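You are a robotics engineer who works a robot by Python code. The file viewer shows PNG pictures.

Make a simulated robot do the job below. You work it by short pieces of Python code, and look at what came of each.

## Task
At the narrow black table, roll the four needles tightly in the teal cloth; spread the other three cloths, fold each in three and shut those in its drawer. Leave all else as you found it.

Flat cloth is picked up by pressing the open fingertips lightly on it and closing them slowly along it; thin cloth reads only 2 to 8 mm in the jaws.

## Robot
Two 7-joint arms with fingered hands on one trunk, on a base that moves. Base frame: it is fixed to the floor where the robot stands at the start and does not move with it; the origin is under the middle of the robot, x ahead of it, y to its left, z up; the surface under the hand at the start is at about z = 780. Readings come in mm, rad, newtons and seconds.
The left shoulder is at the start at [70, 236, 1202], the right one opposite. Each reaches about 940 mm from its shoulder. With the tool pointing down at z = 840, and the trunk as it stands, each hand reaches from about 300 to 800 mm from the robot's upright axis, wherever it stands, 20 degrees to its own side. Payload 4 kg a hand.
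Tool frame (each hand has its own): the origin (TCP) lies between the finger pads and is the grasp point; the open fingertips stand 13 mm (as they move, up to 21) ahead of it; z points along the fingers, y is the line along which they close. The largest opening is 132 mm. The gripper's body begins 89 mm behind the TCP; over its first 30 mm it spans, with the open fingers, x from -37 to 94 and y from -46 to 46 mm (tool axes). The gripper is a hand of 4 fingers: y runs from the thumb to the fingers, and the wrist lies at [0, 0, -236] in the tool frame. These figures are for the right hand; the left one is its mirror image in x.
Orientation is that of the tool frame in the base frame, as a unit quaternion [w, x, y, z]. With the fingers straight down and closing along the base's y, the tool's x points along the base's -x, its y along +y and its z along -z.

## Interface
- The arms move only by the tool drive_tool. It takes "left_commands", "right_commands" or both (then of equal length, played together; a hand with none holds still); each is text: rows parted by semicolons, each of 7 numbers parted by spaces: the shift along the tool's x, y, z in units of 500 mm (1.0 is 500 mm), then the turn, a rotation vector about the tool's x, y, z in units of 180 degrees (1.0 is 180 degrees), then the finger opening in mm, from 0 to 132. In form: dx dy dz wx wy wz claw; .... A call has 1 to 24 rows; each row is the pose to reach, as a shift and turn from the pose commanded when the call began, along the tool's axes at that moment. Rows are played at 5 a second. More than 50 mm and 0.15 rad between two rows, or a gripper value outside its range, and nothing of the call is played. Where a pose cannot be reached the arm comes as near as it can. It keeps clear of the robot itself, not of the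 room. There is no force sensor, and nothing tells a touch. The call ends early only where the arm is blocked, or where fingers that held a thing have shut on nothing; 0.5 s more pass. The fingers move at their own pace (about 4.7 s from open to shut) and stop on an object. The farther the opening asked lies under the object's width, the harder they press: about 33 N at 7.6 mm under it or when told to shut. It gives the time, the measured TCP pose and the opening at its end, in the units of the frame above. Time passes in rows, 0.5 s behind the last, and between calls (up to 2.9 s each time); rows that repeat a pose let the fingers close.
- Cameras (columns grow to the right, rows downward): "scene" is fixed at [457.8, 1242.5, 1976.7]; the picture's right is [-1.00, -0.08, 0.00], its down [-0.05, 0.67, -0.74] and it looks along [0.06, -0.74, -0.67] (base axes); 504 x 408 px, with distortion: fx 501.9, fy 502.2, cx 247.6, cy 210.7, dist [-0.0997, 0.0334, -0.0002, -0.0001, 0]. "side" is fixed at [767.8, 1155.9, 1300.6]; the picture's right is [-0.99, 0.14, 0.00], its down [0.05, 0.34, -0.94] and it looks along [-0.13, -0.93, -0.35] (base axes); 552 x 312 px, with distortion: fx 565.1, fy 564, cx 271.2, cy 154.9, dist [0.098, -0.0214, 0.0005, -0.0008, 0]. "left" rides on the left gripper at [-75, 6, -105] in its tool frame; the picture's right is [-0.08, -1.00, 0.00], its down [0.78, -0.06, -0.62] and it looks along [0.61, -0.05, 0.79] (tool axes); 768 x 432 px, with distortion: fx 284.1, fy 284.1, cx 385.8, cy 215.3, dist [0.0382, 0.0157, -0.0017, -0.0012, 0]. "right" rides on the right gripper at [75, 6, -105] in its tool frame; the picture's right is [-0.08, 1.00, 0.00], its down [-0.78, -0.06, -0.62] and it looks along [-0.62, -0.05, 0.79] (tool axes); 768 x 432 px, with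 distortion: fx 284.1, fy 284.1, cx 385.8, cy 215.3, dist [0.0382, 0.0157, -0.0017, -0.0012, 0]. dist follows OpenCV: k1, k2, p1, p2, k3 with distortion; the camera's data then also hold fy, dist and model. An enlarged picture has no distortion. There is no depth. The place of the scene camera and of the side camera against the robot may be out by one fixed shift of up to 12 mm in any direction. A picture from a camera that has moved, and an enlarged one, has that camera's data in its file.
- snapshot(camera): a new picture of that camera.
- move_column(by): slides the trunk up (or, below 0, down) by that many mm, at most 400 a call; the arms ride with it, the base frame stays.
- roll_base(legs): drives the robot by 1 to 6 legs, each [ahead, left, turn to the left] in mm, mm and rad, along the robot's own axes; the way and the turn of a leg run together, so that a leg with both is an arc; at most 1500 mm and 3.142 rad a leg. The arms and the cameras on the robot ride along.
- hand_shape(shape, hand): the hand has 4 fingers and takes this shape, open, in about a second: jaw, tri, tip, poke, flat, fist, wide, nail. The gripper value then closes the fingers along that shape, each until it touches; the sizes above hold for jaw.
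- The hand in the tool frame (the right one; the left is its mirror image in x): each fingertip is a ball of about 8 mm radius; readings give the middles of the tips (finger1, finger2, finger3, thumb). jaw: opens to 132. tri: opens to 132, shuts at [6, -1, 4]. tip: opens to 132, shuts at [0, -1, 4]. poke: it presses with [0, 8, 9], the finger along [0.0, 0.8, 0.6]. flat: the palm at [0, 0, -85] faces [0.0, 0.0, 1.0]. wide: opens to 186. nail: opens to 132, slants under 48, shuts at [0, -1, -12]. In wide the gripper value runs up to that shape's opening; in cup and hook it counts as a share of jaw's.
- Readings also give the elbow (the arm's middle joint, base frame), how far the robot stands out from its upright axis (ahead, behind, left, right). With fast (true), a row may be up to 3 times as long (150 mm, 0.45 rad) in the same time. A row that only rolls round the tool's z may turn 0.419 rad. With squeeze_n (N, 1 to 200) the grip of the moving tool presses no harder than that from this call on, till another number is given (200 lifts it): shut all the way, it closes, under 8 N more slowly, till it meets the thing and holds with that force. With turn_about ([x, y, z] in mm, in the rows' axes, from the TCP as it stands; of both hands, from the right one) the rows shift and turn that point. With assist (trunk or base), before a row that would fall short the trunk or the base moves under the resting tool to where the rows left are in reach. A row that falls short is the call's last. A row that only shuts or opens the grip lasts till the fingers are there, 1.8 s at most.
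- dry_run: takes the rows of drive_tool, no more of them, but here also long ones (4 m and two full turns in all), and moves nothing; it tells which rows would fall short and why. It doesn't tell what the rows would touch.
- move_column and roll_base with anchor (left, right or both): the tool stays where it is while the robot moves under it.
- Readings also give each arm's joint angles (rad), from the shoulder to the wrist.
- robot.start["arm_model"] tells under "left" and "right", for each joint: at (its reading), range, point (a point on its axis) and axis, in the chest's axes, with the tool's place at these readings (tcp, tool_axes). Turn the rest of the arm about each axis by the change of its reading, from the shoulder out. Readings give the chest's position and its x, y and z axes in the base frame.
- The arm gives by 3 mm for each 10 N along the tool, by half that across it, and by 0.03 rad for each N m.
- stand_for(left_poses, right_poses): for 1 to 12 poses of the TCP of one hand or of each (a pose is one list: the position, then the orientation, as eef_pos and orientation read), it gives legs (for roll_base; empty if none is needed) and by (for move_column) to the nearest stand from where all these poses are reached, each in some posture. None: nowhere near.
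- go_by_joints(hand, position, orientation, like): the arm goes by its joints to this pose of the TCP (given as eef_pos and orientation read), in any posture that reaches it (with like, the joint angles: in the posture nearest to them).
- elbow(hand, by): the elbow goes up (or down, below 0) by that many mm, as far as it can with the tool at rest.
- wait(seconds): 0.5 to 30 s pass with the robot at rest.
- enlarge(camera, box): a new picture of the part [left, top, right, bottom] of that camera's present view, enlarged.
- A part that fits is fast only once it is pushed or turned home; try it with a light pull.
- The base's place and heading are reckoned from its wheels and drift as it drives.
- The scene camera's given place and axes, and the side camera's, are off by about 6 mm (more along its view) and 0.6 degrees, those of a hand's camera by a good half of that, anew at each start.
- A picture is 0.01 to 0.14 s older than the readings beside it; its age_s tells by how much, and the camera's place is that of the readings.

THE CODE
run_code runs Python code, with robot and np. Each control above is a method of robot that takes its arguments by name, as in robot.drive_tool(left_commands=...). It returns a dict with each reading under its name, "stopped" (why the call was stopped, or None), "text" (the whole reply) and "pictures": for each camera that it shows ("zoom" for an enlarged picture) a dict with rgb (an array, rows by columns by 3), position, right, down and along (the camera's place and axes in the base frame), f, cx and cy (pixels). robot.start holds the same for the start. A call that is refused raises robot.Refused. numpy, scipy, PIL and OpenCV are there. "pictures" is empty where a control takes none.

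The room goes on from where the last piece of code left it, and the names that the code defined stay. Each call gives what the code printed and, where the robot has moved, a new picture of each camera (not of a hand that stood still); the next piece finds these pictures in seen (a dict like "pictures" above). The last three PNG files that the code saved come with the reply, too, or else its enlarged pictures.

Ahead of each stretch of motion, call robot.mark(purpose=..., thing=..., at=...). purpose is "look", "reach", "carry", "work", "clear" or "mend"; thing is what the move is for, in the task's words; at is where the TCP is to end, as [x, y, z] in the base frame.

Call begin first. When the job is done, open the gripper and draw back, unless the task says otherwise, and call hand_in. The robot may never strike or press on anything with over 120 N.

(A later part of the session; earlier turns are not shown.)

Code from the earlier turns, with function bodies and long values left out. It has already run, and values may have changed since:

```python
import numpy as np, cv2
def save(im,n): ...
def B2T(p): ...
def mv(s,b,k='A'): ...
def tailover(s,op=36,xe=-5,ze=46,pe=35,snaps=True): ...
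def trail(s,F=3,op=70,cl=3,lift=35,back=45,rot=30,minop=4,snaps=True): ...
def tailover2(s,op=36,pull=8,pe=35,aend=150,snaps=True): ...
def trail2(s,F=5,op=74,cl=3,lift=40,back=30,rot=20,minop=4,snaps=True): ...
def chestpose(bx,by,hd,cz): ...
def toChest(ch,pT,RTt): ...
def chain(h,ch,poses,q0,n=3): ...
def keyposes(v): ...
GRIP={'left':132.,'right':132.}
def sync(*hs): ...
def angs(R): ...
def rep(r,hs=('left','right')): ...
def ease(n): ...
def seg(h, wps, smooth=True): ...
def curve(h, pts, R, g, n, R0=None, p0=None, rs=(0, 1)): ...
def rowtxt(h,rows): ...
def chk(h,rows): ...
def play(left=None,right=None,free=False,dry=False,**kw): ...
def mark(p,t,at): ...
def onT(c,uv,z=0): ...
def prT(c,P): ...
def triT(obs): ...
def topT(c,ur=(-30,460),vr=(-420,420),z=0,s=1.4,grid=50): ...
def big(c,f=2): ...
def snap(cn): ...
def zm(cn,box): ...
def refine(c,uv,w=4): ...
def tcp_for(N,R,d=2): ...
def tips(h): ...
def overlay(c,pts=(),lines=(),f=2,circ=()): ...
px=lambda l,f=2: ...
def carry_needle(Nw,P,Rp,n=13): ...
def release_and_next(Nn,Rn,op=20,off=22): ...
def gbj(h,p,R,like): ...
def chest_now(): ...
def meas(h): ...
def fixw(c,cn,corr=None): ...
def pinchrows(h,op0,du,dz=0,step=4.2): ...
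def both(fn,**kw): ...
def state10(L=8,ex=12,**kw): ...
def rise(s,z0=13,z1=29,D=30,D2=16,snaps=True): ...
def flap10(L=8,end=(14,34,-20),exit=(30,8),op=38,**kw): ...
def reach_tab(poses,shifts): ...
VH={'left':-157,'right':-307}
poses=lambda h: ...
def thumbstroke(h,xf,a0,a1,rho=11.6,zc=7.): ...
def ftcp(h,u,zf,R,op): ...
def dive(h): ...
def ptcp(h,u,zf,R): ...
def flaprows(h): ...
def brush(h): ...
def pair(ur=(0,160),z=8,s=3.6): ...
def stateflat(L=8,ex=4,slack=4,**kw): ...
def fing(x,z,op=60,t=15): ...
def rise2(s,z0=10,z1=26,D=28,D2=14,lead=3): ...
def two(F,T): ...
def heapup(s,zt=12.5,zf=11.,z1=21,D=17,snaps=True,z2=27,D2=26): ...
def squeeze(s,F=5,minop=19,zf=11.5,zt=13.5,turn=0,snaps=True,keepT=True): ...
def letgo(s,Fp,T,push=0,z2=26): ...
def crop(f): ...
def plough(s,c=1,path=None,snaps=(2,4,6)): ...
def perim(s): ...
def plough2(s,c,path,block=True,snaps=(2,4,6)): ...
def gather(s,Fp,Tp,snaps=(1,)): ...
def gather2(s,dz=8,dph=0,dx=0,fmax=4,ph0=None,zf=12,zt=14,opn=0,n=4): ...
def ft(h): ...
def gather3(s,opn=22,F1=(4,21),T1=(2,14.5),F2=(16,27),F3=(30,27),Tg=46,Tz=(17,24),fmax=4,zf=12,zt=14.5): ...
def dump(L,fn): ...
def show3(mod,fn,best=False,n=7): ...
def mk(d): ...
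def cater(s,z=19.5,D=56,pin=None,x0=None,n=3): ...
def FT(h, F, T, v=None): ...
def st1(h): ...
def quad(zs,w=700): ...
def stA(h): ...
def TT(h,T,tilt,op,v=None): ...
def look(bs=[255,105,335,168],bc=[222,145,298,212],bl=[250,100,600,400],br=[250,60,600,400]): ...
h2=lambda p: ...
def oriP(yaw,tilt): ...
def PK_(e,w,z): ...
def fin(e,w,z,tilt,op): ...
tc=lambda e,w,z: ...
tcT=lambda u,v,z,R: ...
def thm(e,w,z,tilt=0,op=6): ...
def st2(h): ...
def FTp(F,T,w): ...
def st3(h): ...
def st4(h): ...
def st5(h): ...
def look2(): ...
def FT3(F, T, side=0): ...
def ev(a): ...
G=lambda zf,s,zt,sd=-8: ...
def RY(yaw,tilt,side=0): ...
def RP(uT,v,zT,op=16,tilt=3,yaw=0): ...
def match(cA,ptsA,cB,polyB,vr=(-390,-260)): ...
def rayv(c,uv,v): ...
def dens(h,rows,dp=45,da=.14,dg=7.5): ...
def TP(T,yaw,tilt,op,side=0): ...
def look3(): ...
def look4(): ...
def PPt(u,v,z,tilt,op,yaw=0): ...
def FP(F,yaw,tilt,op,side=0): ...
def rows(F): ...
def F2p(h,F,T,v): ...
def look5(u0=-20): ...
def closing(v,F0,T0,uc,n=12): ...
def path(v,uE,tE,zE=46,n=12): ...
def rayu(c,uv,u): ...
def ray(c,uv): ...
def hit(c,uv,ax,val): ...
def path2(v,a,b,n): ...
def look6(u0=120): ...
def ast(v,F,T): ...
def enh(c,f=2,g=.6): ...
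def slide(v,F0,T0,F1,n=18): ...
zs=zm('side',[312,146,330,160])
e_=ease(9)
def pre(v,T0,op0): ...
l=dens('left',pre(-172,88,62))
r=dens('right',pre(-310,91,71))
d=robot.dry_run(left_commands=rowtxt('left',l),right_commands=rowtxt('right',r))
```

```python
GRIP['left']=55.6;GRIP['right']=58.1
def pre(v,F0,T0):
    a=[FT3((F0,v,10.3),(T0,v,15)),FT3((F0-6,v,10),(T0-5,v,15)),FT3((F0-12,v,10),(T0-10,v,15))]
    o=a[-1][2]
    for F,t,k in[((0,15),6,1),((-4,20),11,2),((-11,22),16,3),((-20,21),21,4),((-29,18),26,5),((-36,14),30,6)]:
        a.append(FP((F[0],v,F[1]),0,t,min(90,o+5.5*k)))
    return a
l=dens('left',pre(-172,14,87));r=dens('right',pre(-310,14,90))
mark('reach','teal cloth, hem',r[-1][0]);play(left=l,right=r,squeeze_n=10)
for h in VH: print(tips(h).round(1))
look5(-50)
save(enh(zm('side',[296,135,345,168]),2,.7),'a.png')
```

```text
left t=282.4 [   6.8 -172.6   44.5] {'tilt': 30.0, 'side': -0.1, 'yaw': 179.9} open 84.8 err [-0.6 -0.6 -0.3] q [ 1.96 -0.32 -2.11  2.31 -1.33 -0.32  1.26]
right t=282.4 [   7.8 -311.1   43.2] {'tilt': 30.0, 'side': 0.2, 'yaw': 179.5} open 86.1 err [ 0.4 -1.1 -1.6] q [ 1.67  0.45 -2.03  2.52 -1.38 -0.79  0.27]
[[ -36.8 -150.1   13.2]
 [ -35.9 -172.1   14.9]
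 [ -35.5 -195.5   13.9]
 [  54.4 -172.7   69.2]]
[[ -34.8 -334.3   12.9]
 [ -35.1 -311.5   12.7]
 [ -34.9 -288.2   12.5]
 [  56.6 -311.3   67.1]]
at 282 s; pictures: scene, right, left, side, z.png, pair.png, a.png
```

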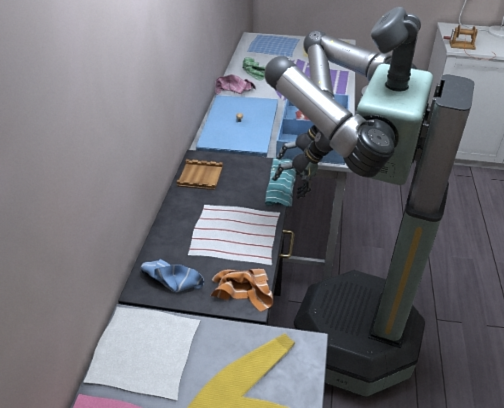

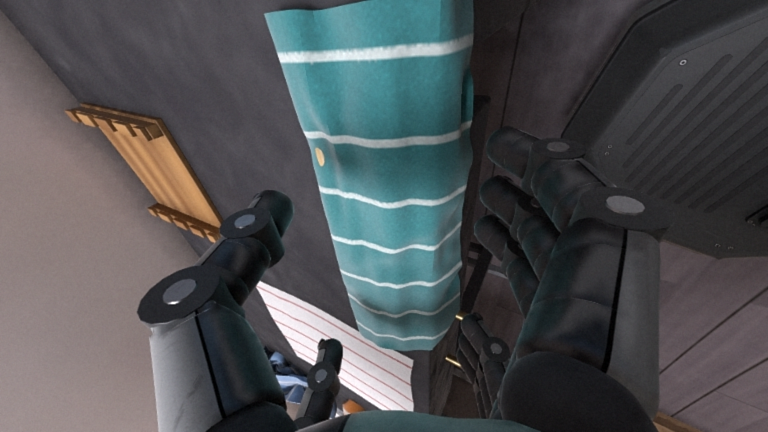

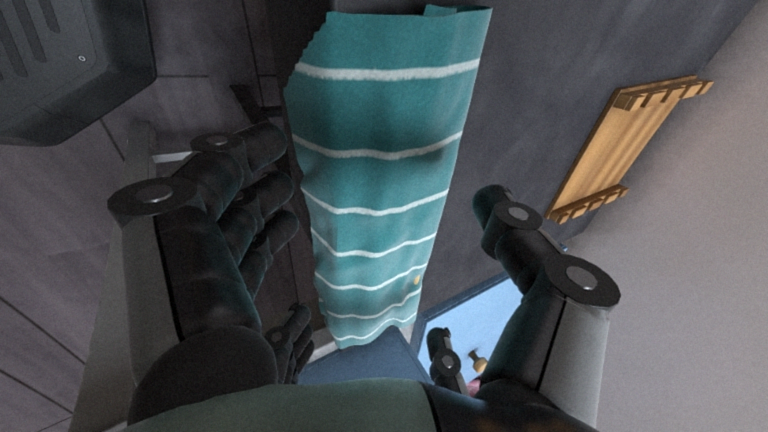

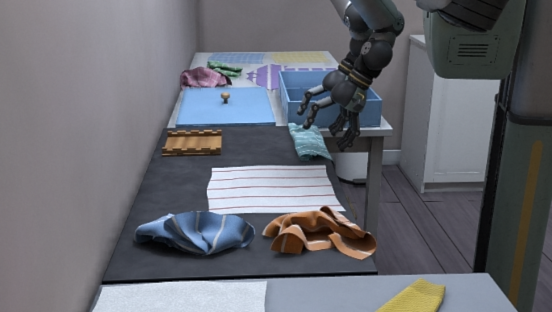

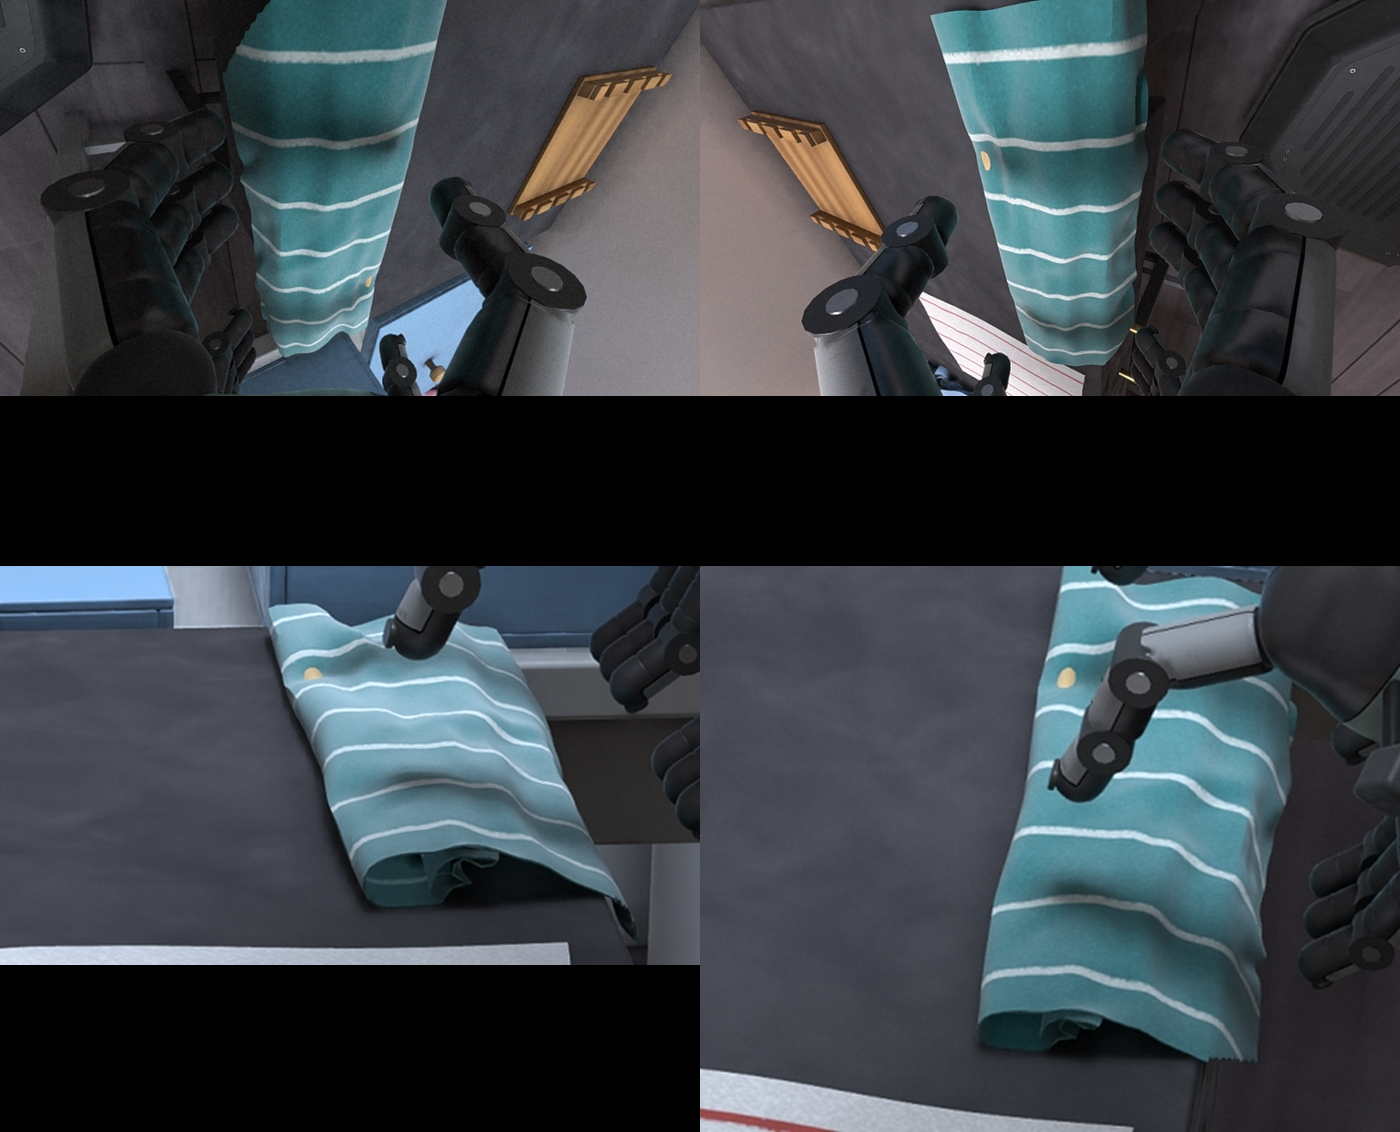

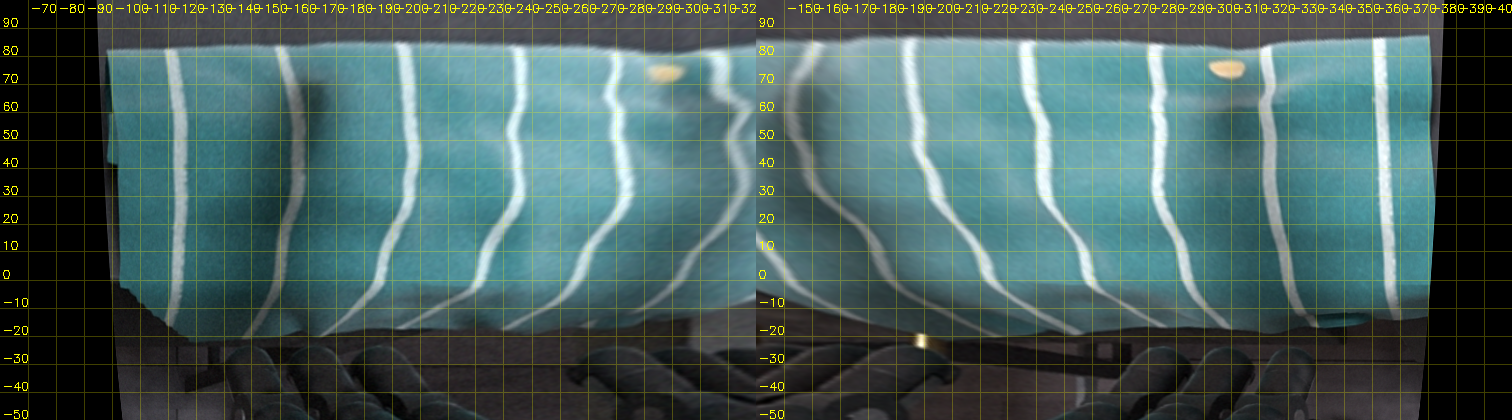

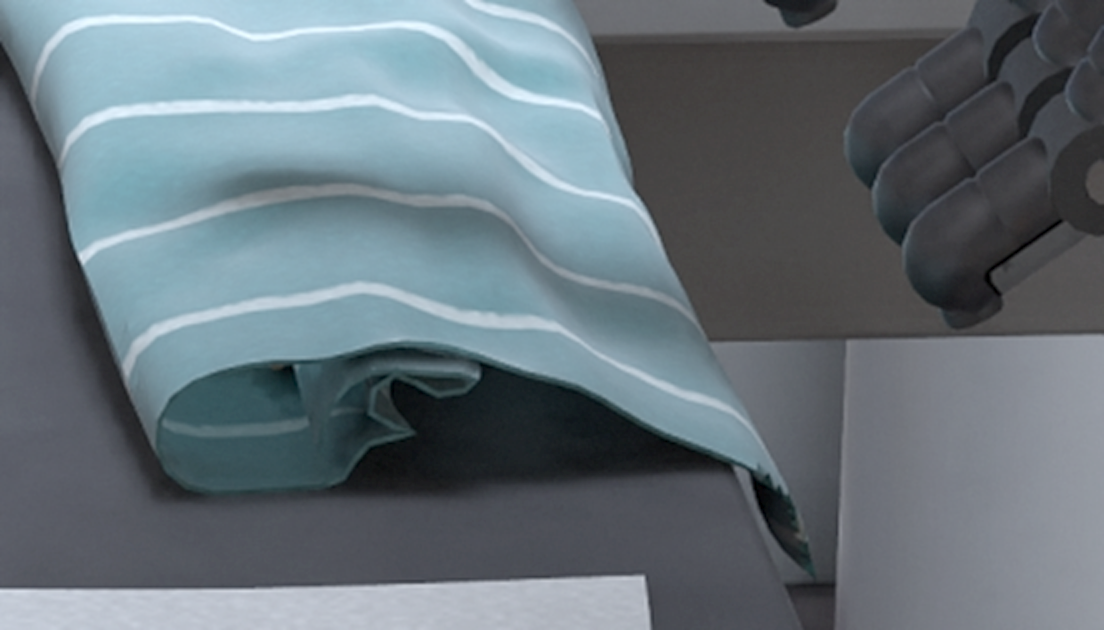

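```python
zl=zm('left',[270,60,400,360]);zr=zm('right',[400,30,500,360]);zs=zm('side',[318,135,345,170])
print(zl['rgb'].shape)
za=zm('left',[280,120,360,280]);zb=zm('right',[420,230,490,355]);zc_=zm('left',[300,260,370,355]);zd=zm('right',[430,60,500,240])
save(quad([dict(rgb=enh(z,1,.6)) for z in(za,zb,zc_,zd)],768),'a.png');save(enh(zs,2,.7),'b.png')
```

```text
(435, 768, 3)
at 282 s; pictures: a.png, b.png
```

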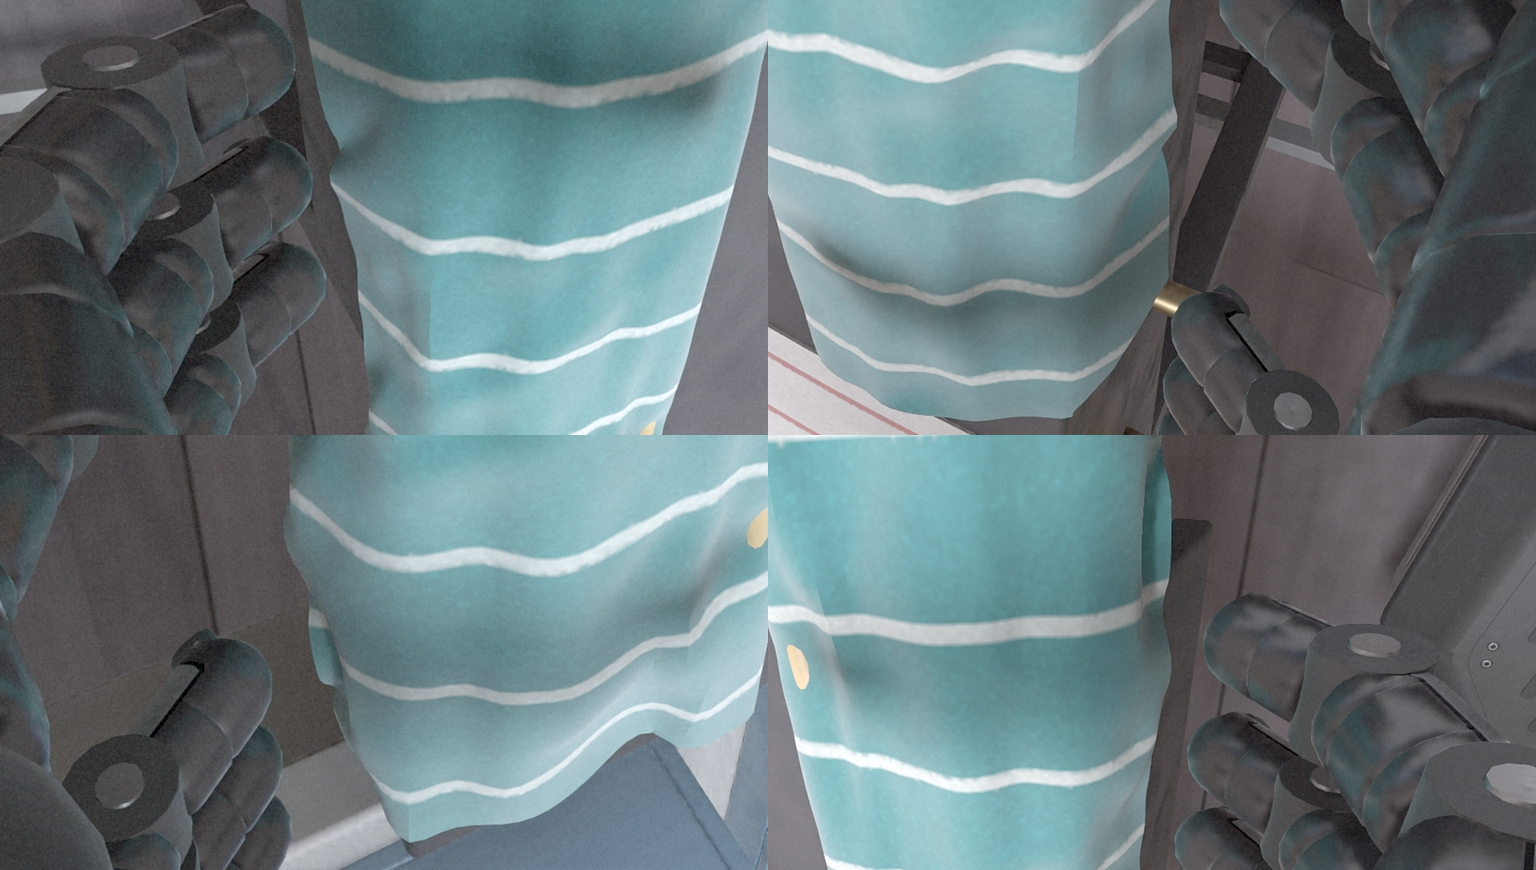

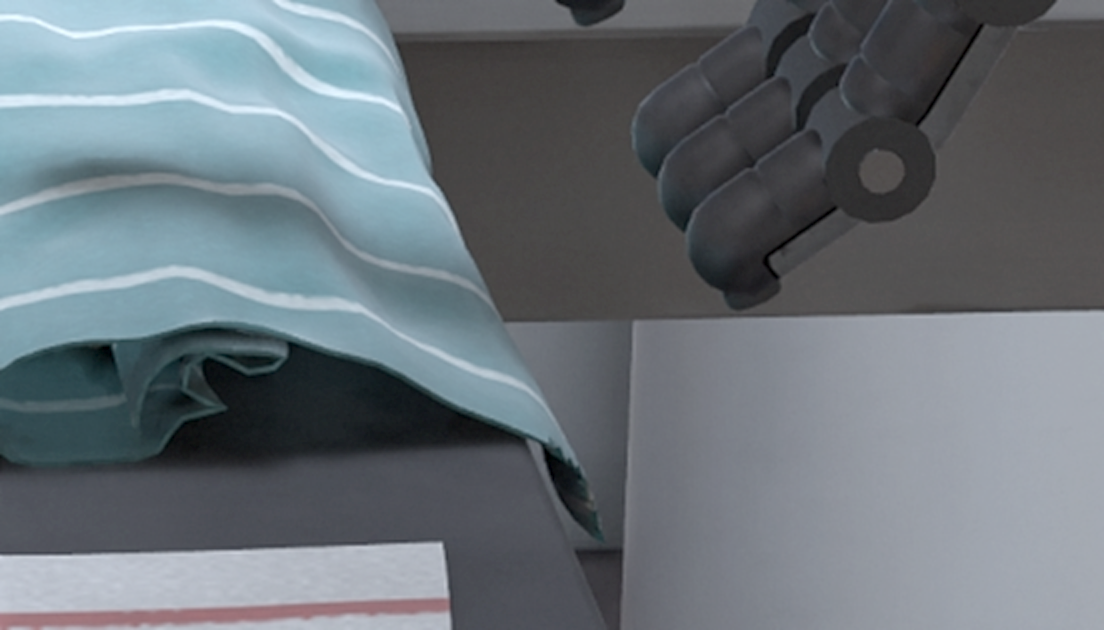

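```python
print(triT([(za,(310,45)),(zb,(400,222))]),triT([(za,(332,185)),(zb,(407,115))]))
print(triT([(zc_,(290,58)),(zd,(384,307))]),triT([(zc_,(310,180)),(zd,(400,153))]))
print(hit(zs,h2((602,538)),1,-137))
```

```text
(array([ -10.5, -166.5,  -31.1]), [0.1, 0.1]) (array([  -8.8, -204.6,  -33. ]), [0.1, 0.1])
(array([  -7.8, -283.6,  -24.4]), [0.3, 0.3]) (array([  -6.7, -323.9,  -26.5]), [0.5, 0.5])
[ -15.3 -137.   -24.9]
at 282 s; pictures: none, as the robot has not moved
```

```python
print([hit(zb,p_,0,0).tolist() for p_ in[(435,0),(412,200),(384,430)]])
z1=zm('right',[400,280,500,425]);z2=zm('left',[200,0,340,190]);z3=zm('right',[440,0,580,200])
save(quad([dict(rgb=enh(z,1,.45)) for z in(z1,z2,z3)],768),'a.png')
print(B2T(z1['position']),B2T(z2['position']))
```

```text
[[0.0, -194.5, -86.4], [0.0, -101.2, -89.1], [0.0, 65.0, -91.0]]
[ -47.948 -386.775  129.597] [-50.159 -94.119 135.032]
at 282 s; pictures: a.png
```

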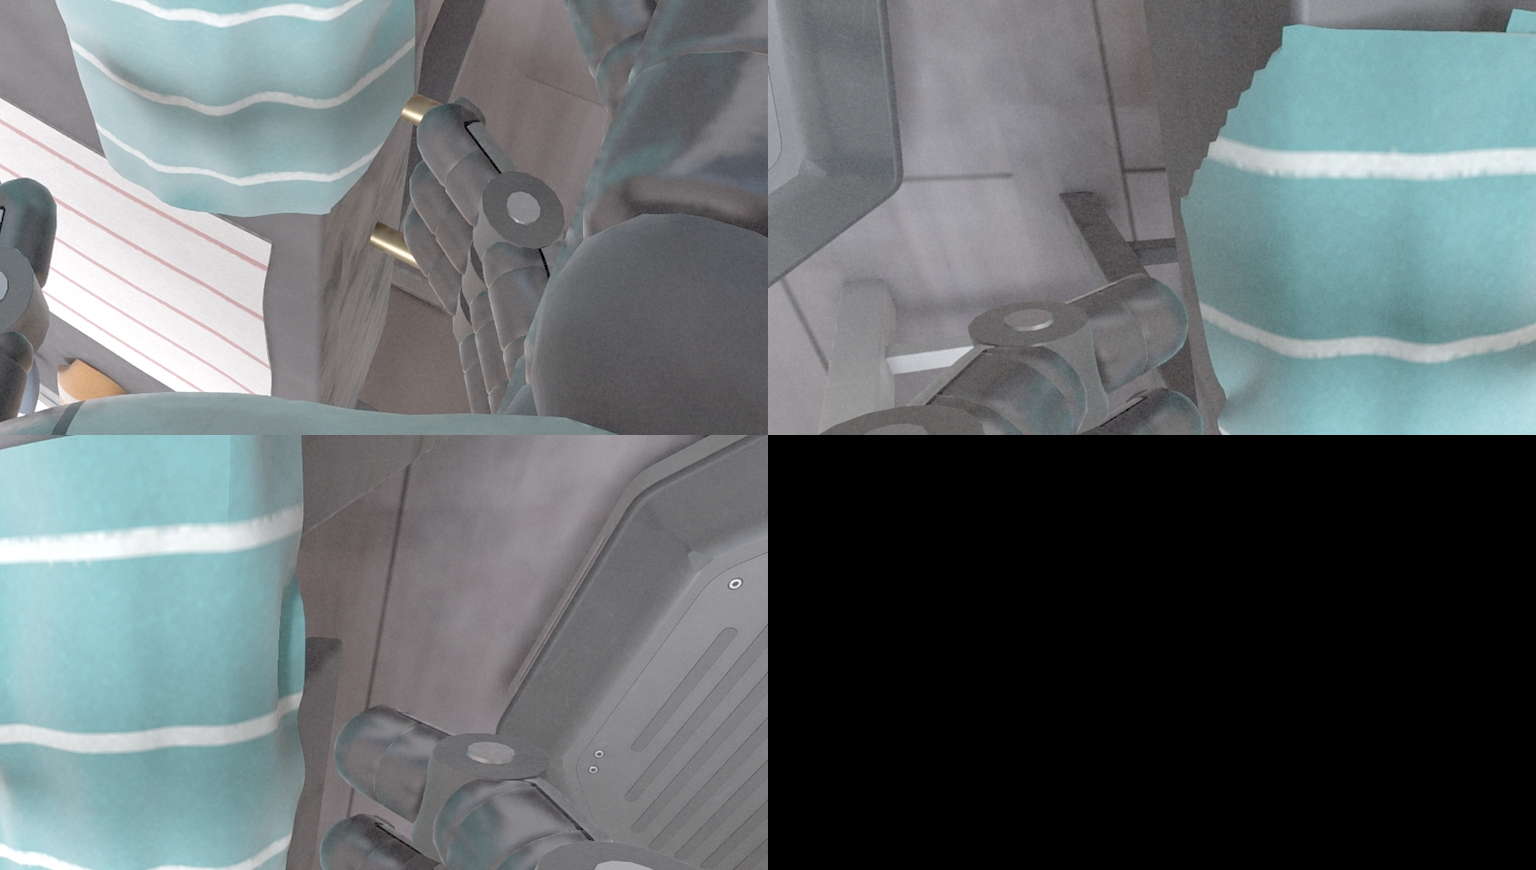

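```python
def sc(v,zl_,o0):
    P=[(-36,6),(-35,-4),(-34,-14),(-32,-24),(-28,zl_+8),(-21,zl_+1),(-13,zl_-1),(-9.6,zl_+1),(-9.4,zl_+10),(-9.4,zl_+20),(-9.6,-12),(-9.6,-3),(-8,6),(-5,13)]
    O_=[min(118,o0+5.6*(i+1)) for i in range(9)]+[113,107.5,102,96.5,91]
    return [FP((f[0],v,f[1]),0,29,o) for f,o in zip(P,O_)]
l=sc(-172,-44,85);r=sc(-310,-39,86)
print([round((p+R@np.array([0,-10-g/2,4]))[2],1) for p,R,g in l])
d=robot.dry_run(left_commands=rowtxt('left',l),right_commands=rowtxt('right',r));print(d['text'][:300])
if 'every row is in reach' in d['text']:
    mark('reach','teal cloth, hem',r[-1][0]);play(left=l,right=r,squeeze_n=10)
    for h in VH: print(tips(h).round(1))
    save(quad([zm('left',[200,0,480,360]),zm('right',[300,0,600,360]),zm('side',[290,125,350,170]),zm('scene',[255,160,310,215])]),'z.png')
```

```text
[np.float64(59.5), np.float64(52.2), np.float64(45.0), np.float64(37.7), np.float64(28.4), np.float64(23.8), np.float64(21.8), np.float64(23.8), np.float64(32.8), np.float64(40.4), np.float64(49.7), np.float64(56.1), np.float64(62.4), np.float64(66.7)]
every row is in reach
left fingertips at the last pose, as now bent (base frame): [[425.0, -165.0, 810.0], [424.0, -188.0, 810.0], [422.0, -211.0, 810.0], [515.0, -196.0, 863.0]]
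right fingertips at the last pose, as now bent (base frame): [[413.0, -349.0, 811.0], [415.0, -326.0, 811.0], [417.0, -30
left t=285.9 [  38.9 -173.1   43.6] {'tilt': 28.9, 'side': -0.0, 'yaw': 180.0} open 95.6 err [-0.4 -1.1  0.3] q [ 1.95 -0.21 -2.14  2.27 -1.29 -0.35  1.1 ]
right t=285.9 [  39.7 -310.8   42.4] {'tilt': 29.4, 'side': 0.1, 'yaw': 179.6} open 96.4 err [ 0.3 -0.8 -0.9] q [ 1.7   0.49 -2.04  2.42 -1.24 -0.74  0.08]
[[  -5.8 -150.9   12.8]
 [  -6.1 -172.7   13.3]
 [  -5.6 -195.8   12. ]
 [  91.2 -173.5   67.6]]
[[  -4.5 -333.4   10.2]
 [  -4.4 -309.9   11.5]
 [  -5.  -287.6   10.1]
 [  92.  -310.9   67. ]]
at 286 s; pictures: scene, right, left, side, z.png
```

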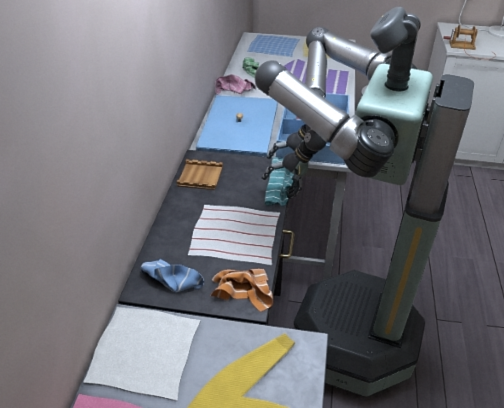

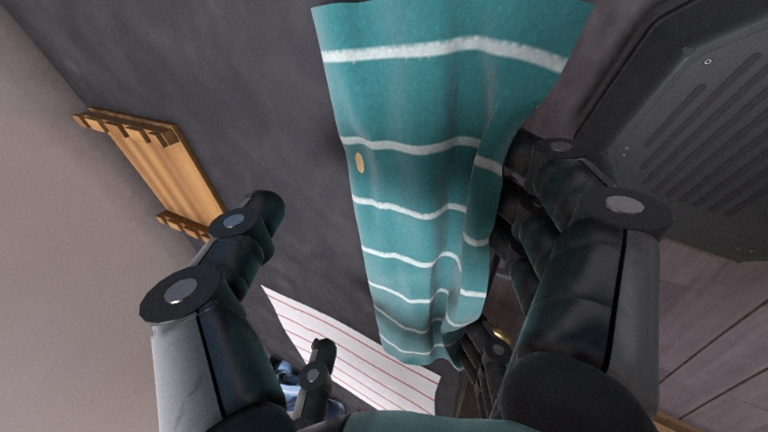

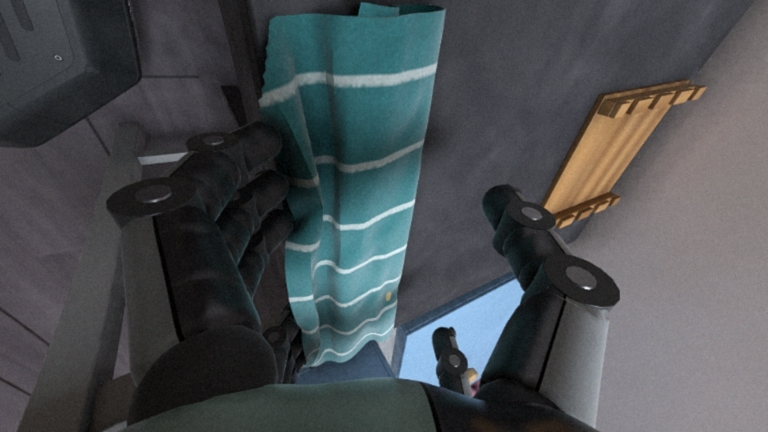

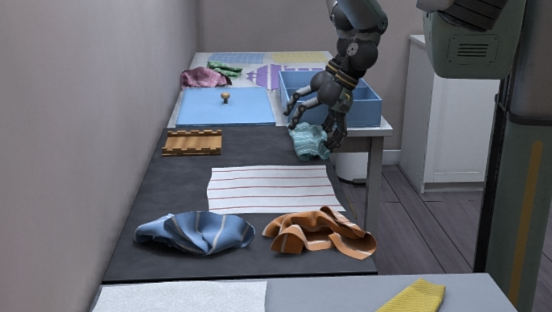

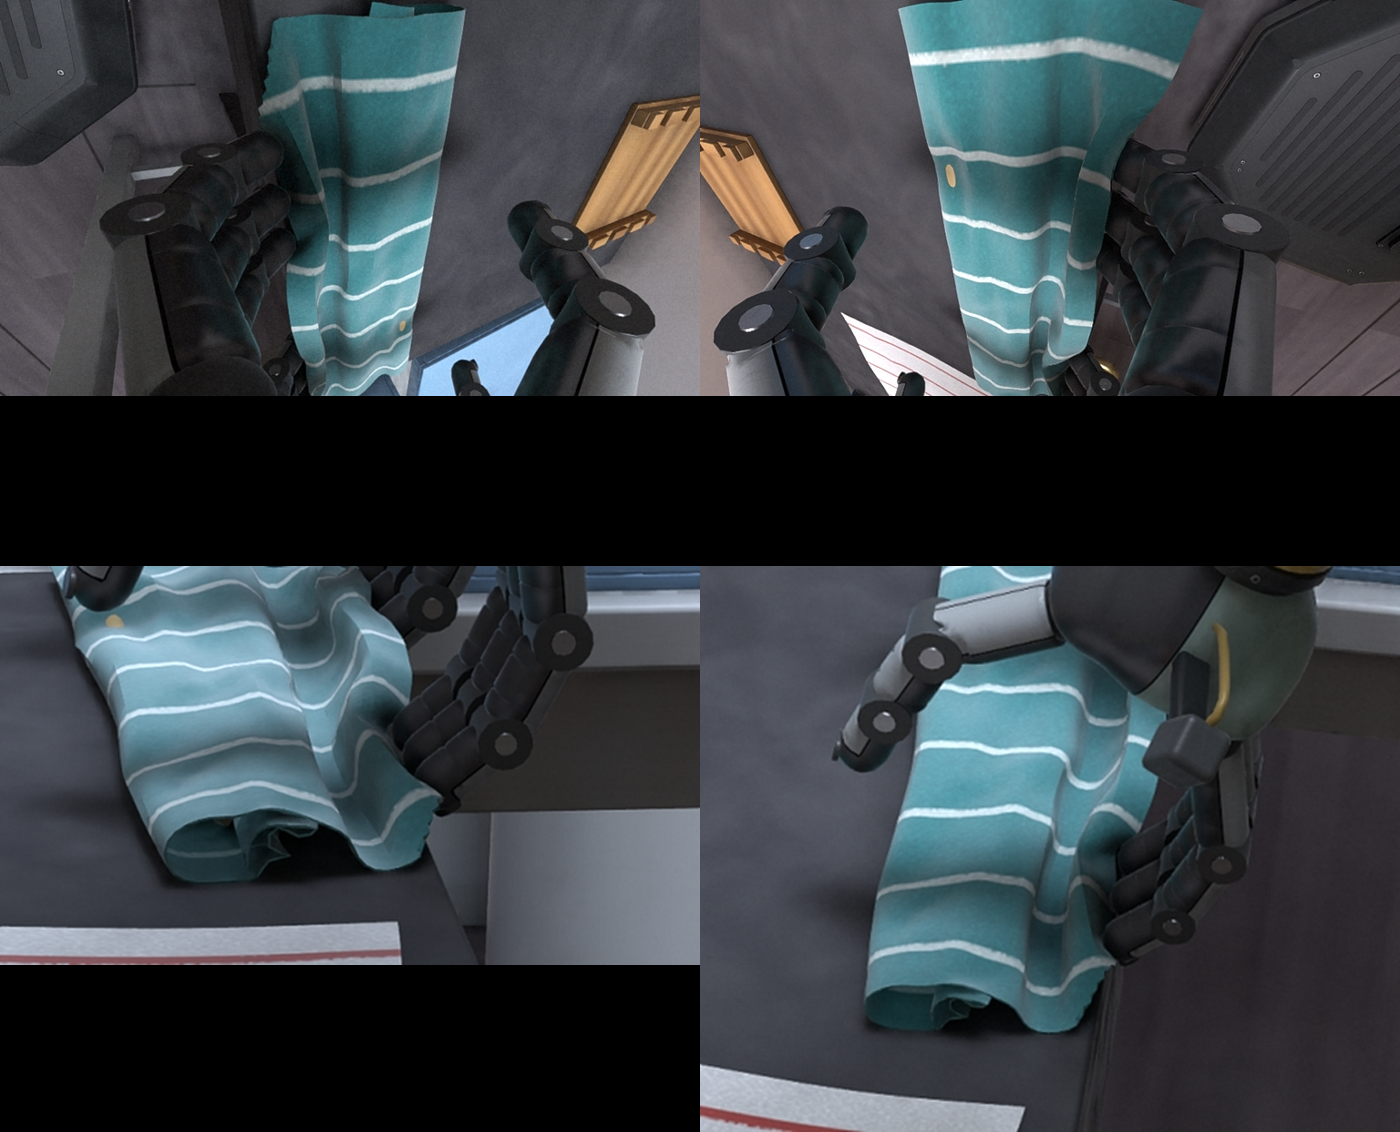

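```python
def cl2(v,o0,n=18):
    out=[]
    for i in range(1,n+1):
        o=max(0,o0-5.5*i);s=i/n
        out.append(FP((-5+5*min(1,3*s),v,13.5),0,29-7*s,o))
    return out+[out[-1]]*2
l=cl2(-172,95.6);r=cl2(-310,96.4)
mark('reach','teal cloth, hem',r[-1][0]);play(left=l,right=r,squeeze_n=10)
for h in VH: print(tips(h).round(1))
save(quad([zm('left',[260,0,520,380]),zm('right',[260,0,540,380]),zm('side',[290,125,350,170]),zm('scene',[255,160,310,215])]),'z.png')
```

```text
left t=290.4 [   4.7 -172.6   21.2] {'tilt': 22.1, 'side': 0.2, 'yaw': 179.8} open 4.1 err [-0.9 -0.6  0.1] q [ 1.88 -0.19 -2.13  2.26 -1.23 -0.33  1.05]
right t=290.4 [   5.6 -311.1   20.4] {'tilt': 22.4, 'side': -0.1, 'yaw': 179.7} open 10.5 err [ 0.1 -1.1 -0.7] q [ 1.66  0.49 -2.05  2.42 -1.25 -0.65  0.08]
[[   1.  -149.4   16.1]
 [  -2.3 -172.6   13.2]
 [   1.7 -195.5   15.6]
 [  11.3 -172.3   23. ]]
[[ -25.2 -333.5    2. ]
 [  -1.6 -310.8   11.2]
 [   3.4 -287.9   15. ]
 [  12.  -311.4   20.6]]
at 291 s; pictures: scene, right, left, side, z.png
```

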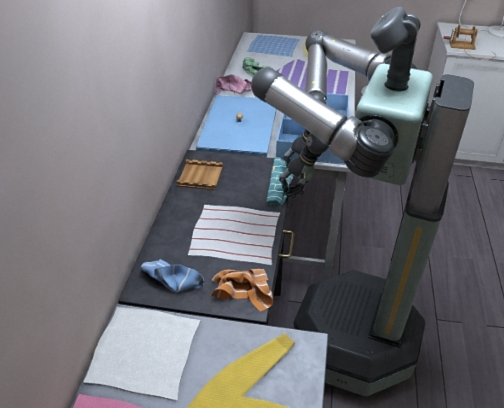

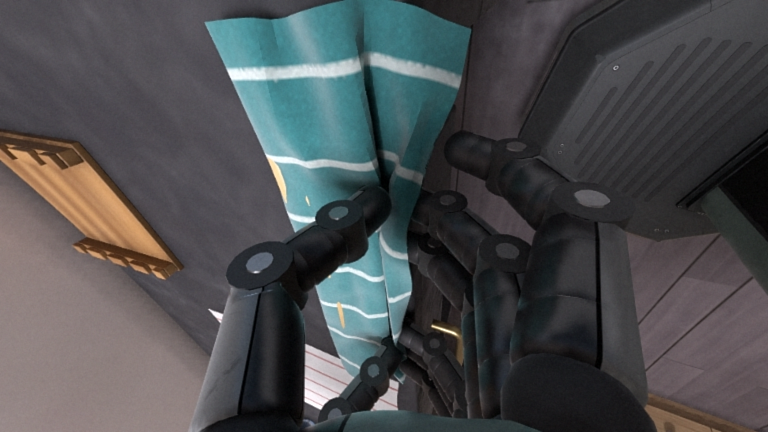

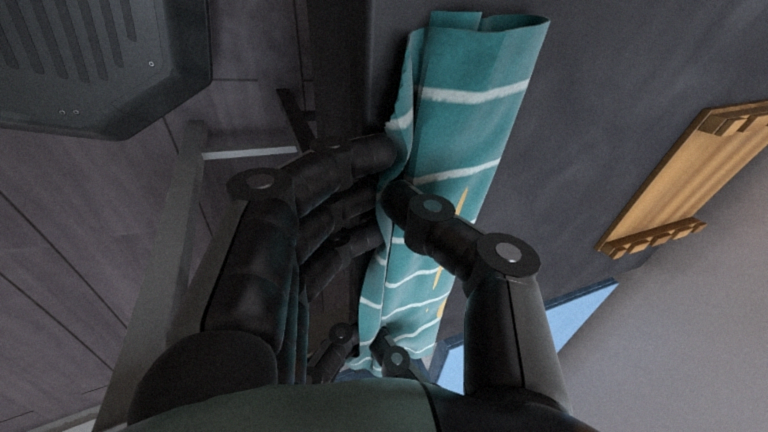

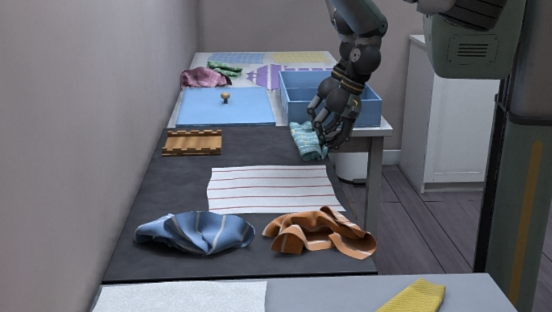

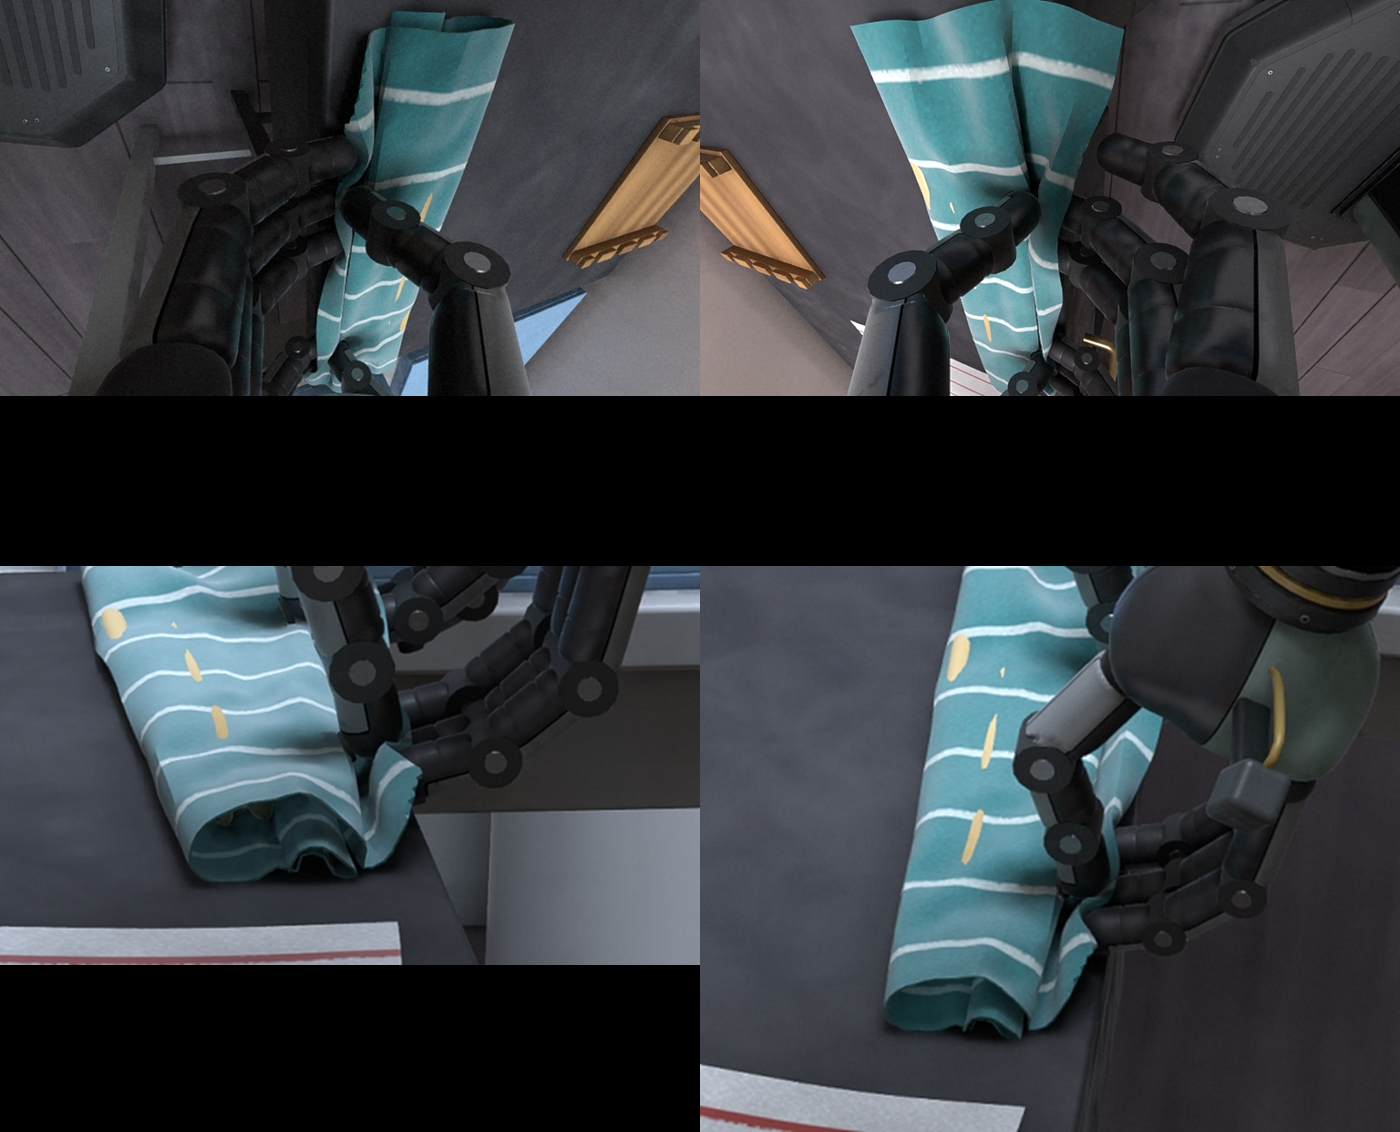

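```python
Rm=RY(0,5)
def op1(h,v): return curve(h,[tcT(8,v,36,RY(0,20)),tcT(28,v,62,RY(0,14)),tcT(66,v,74,RY(0,8)),tcT(100,v,66,Rm)],Rm,0,12)
l=op1('left',-172);r=op1('right',-310)
mark('mend','teal cloth, hem',r[-1][0]);play(left=l,right=r,squeeze_n=10)
for h in VH: print(tips(h).round(1))
def look7(u0=-10,u1=190):
    save(quad([zm('left',[150,0,520,385]),zm('right',[260,0,640,380]),zm('side',[262,120,335,170]),zm('scene',[235,155,300,215])]),'z.png')
    cl=snap('left');cr=snap('right')
    save(np.hstack([topT(cl,(u0,u1),(-330,-60),5,2.8,10),topT(cr,(u0,u1),(-410,-140),5,2.8,10)]),'pair.png')
look7()
```

```text
left t=293.4 [  98.3 -171.8   71.2] {'tilt': 5.0, 'side': -0.1, 'yaw': -179.9} open 1.4 err [-0.3  0.2  0.3] q [ 1.96  0.23 -2.09  2.02 -1.06  0.08  0.4 ]
right t=293.4 [  98.2 -309.6   69.9] {'tilt': 5.0, 'side': 0.0, 'yaw': 179.8} open 6.2 err [-0.4  0.4 -1. ] q [ 1.79  0.45 -1.91  1.97 -1.24  0.   -0.3 ]
[[  96.5 -150.2   67.7]
 [  88.2 -172.3   64.5]
 [  95.2 -195.3   67.7]
 [ 105.3 -171.9   69.5]]
[[  67.9 -332.1   62.3]
 [  88.2 -309.4   62.1]
 [  95.9 -286.6   66.9]
 [ 104.4 -309.9   68.2]]
at 294 s; pictures: scene, right, left, side, z.png, pair.png
```

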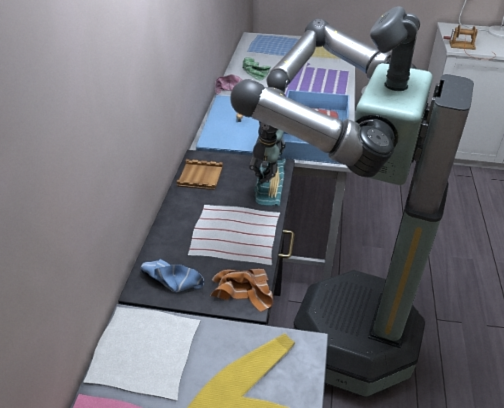

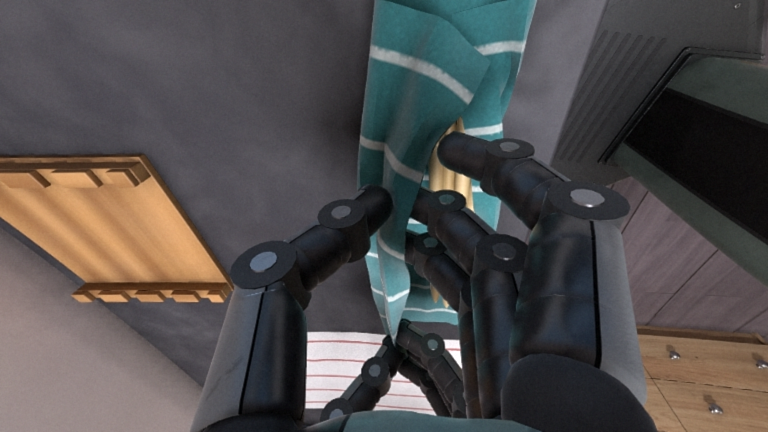

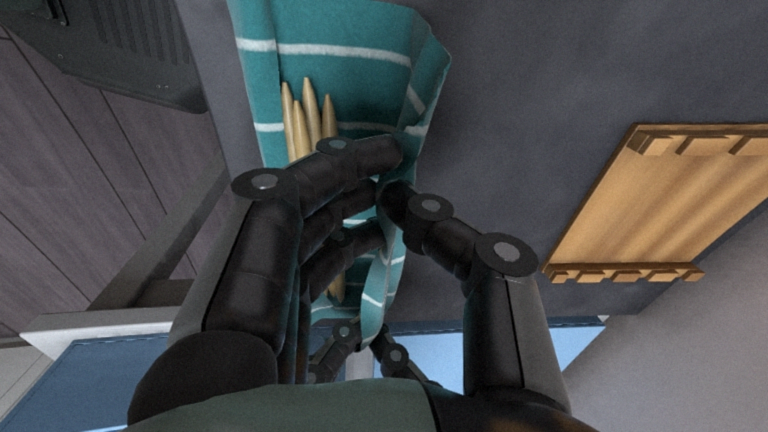

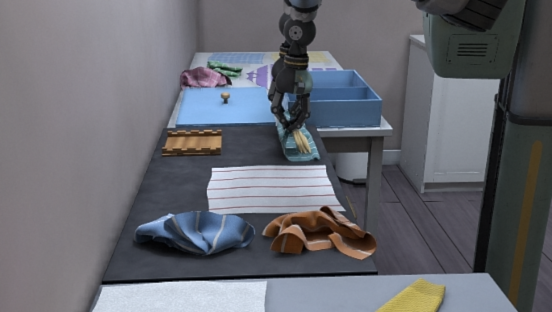

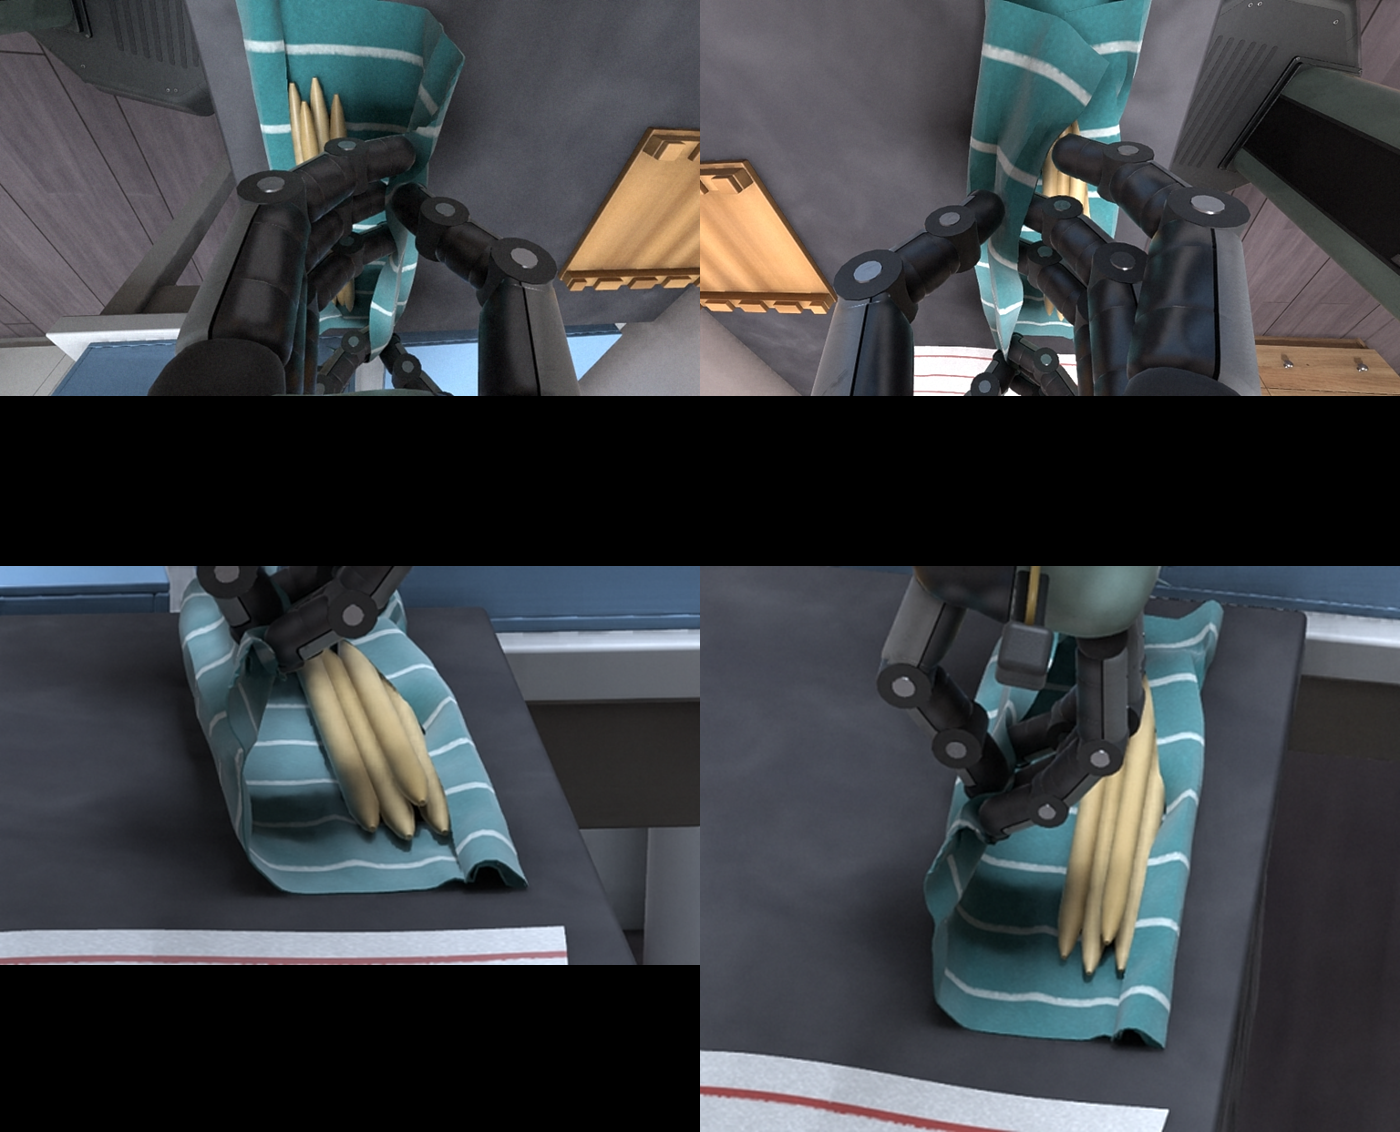

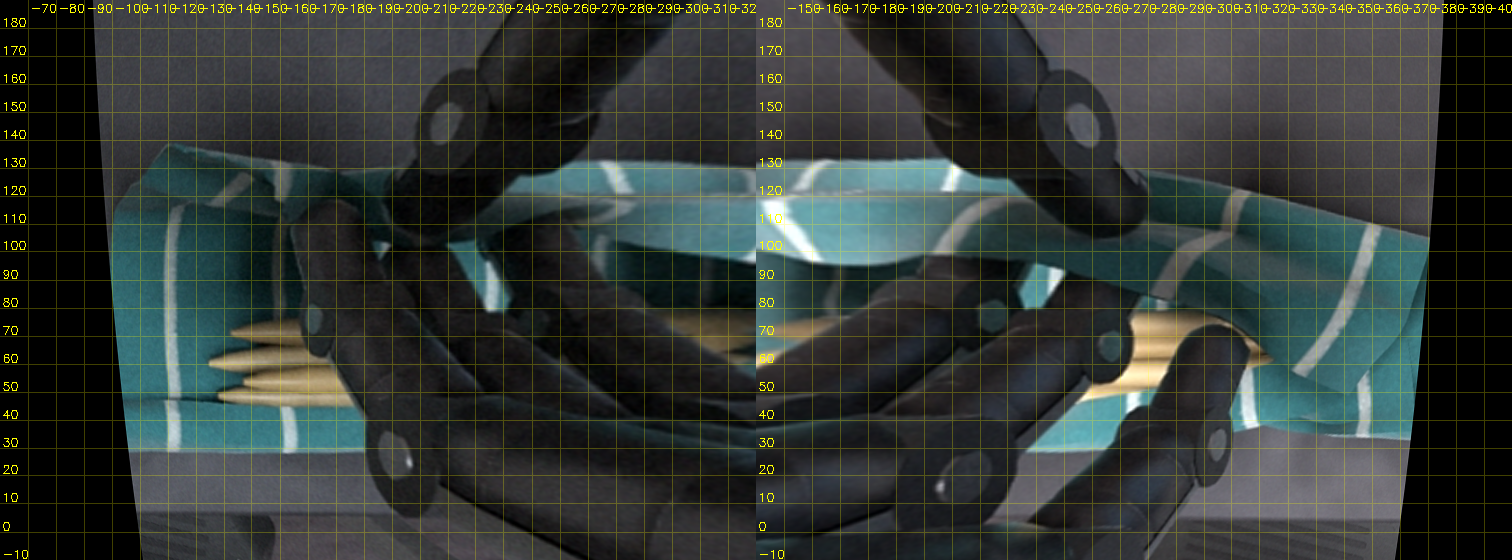

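```python
look7(-10,190)
```

```text
at 294 s; pictures: z.png, pair.png
```

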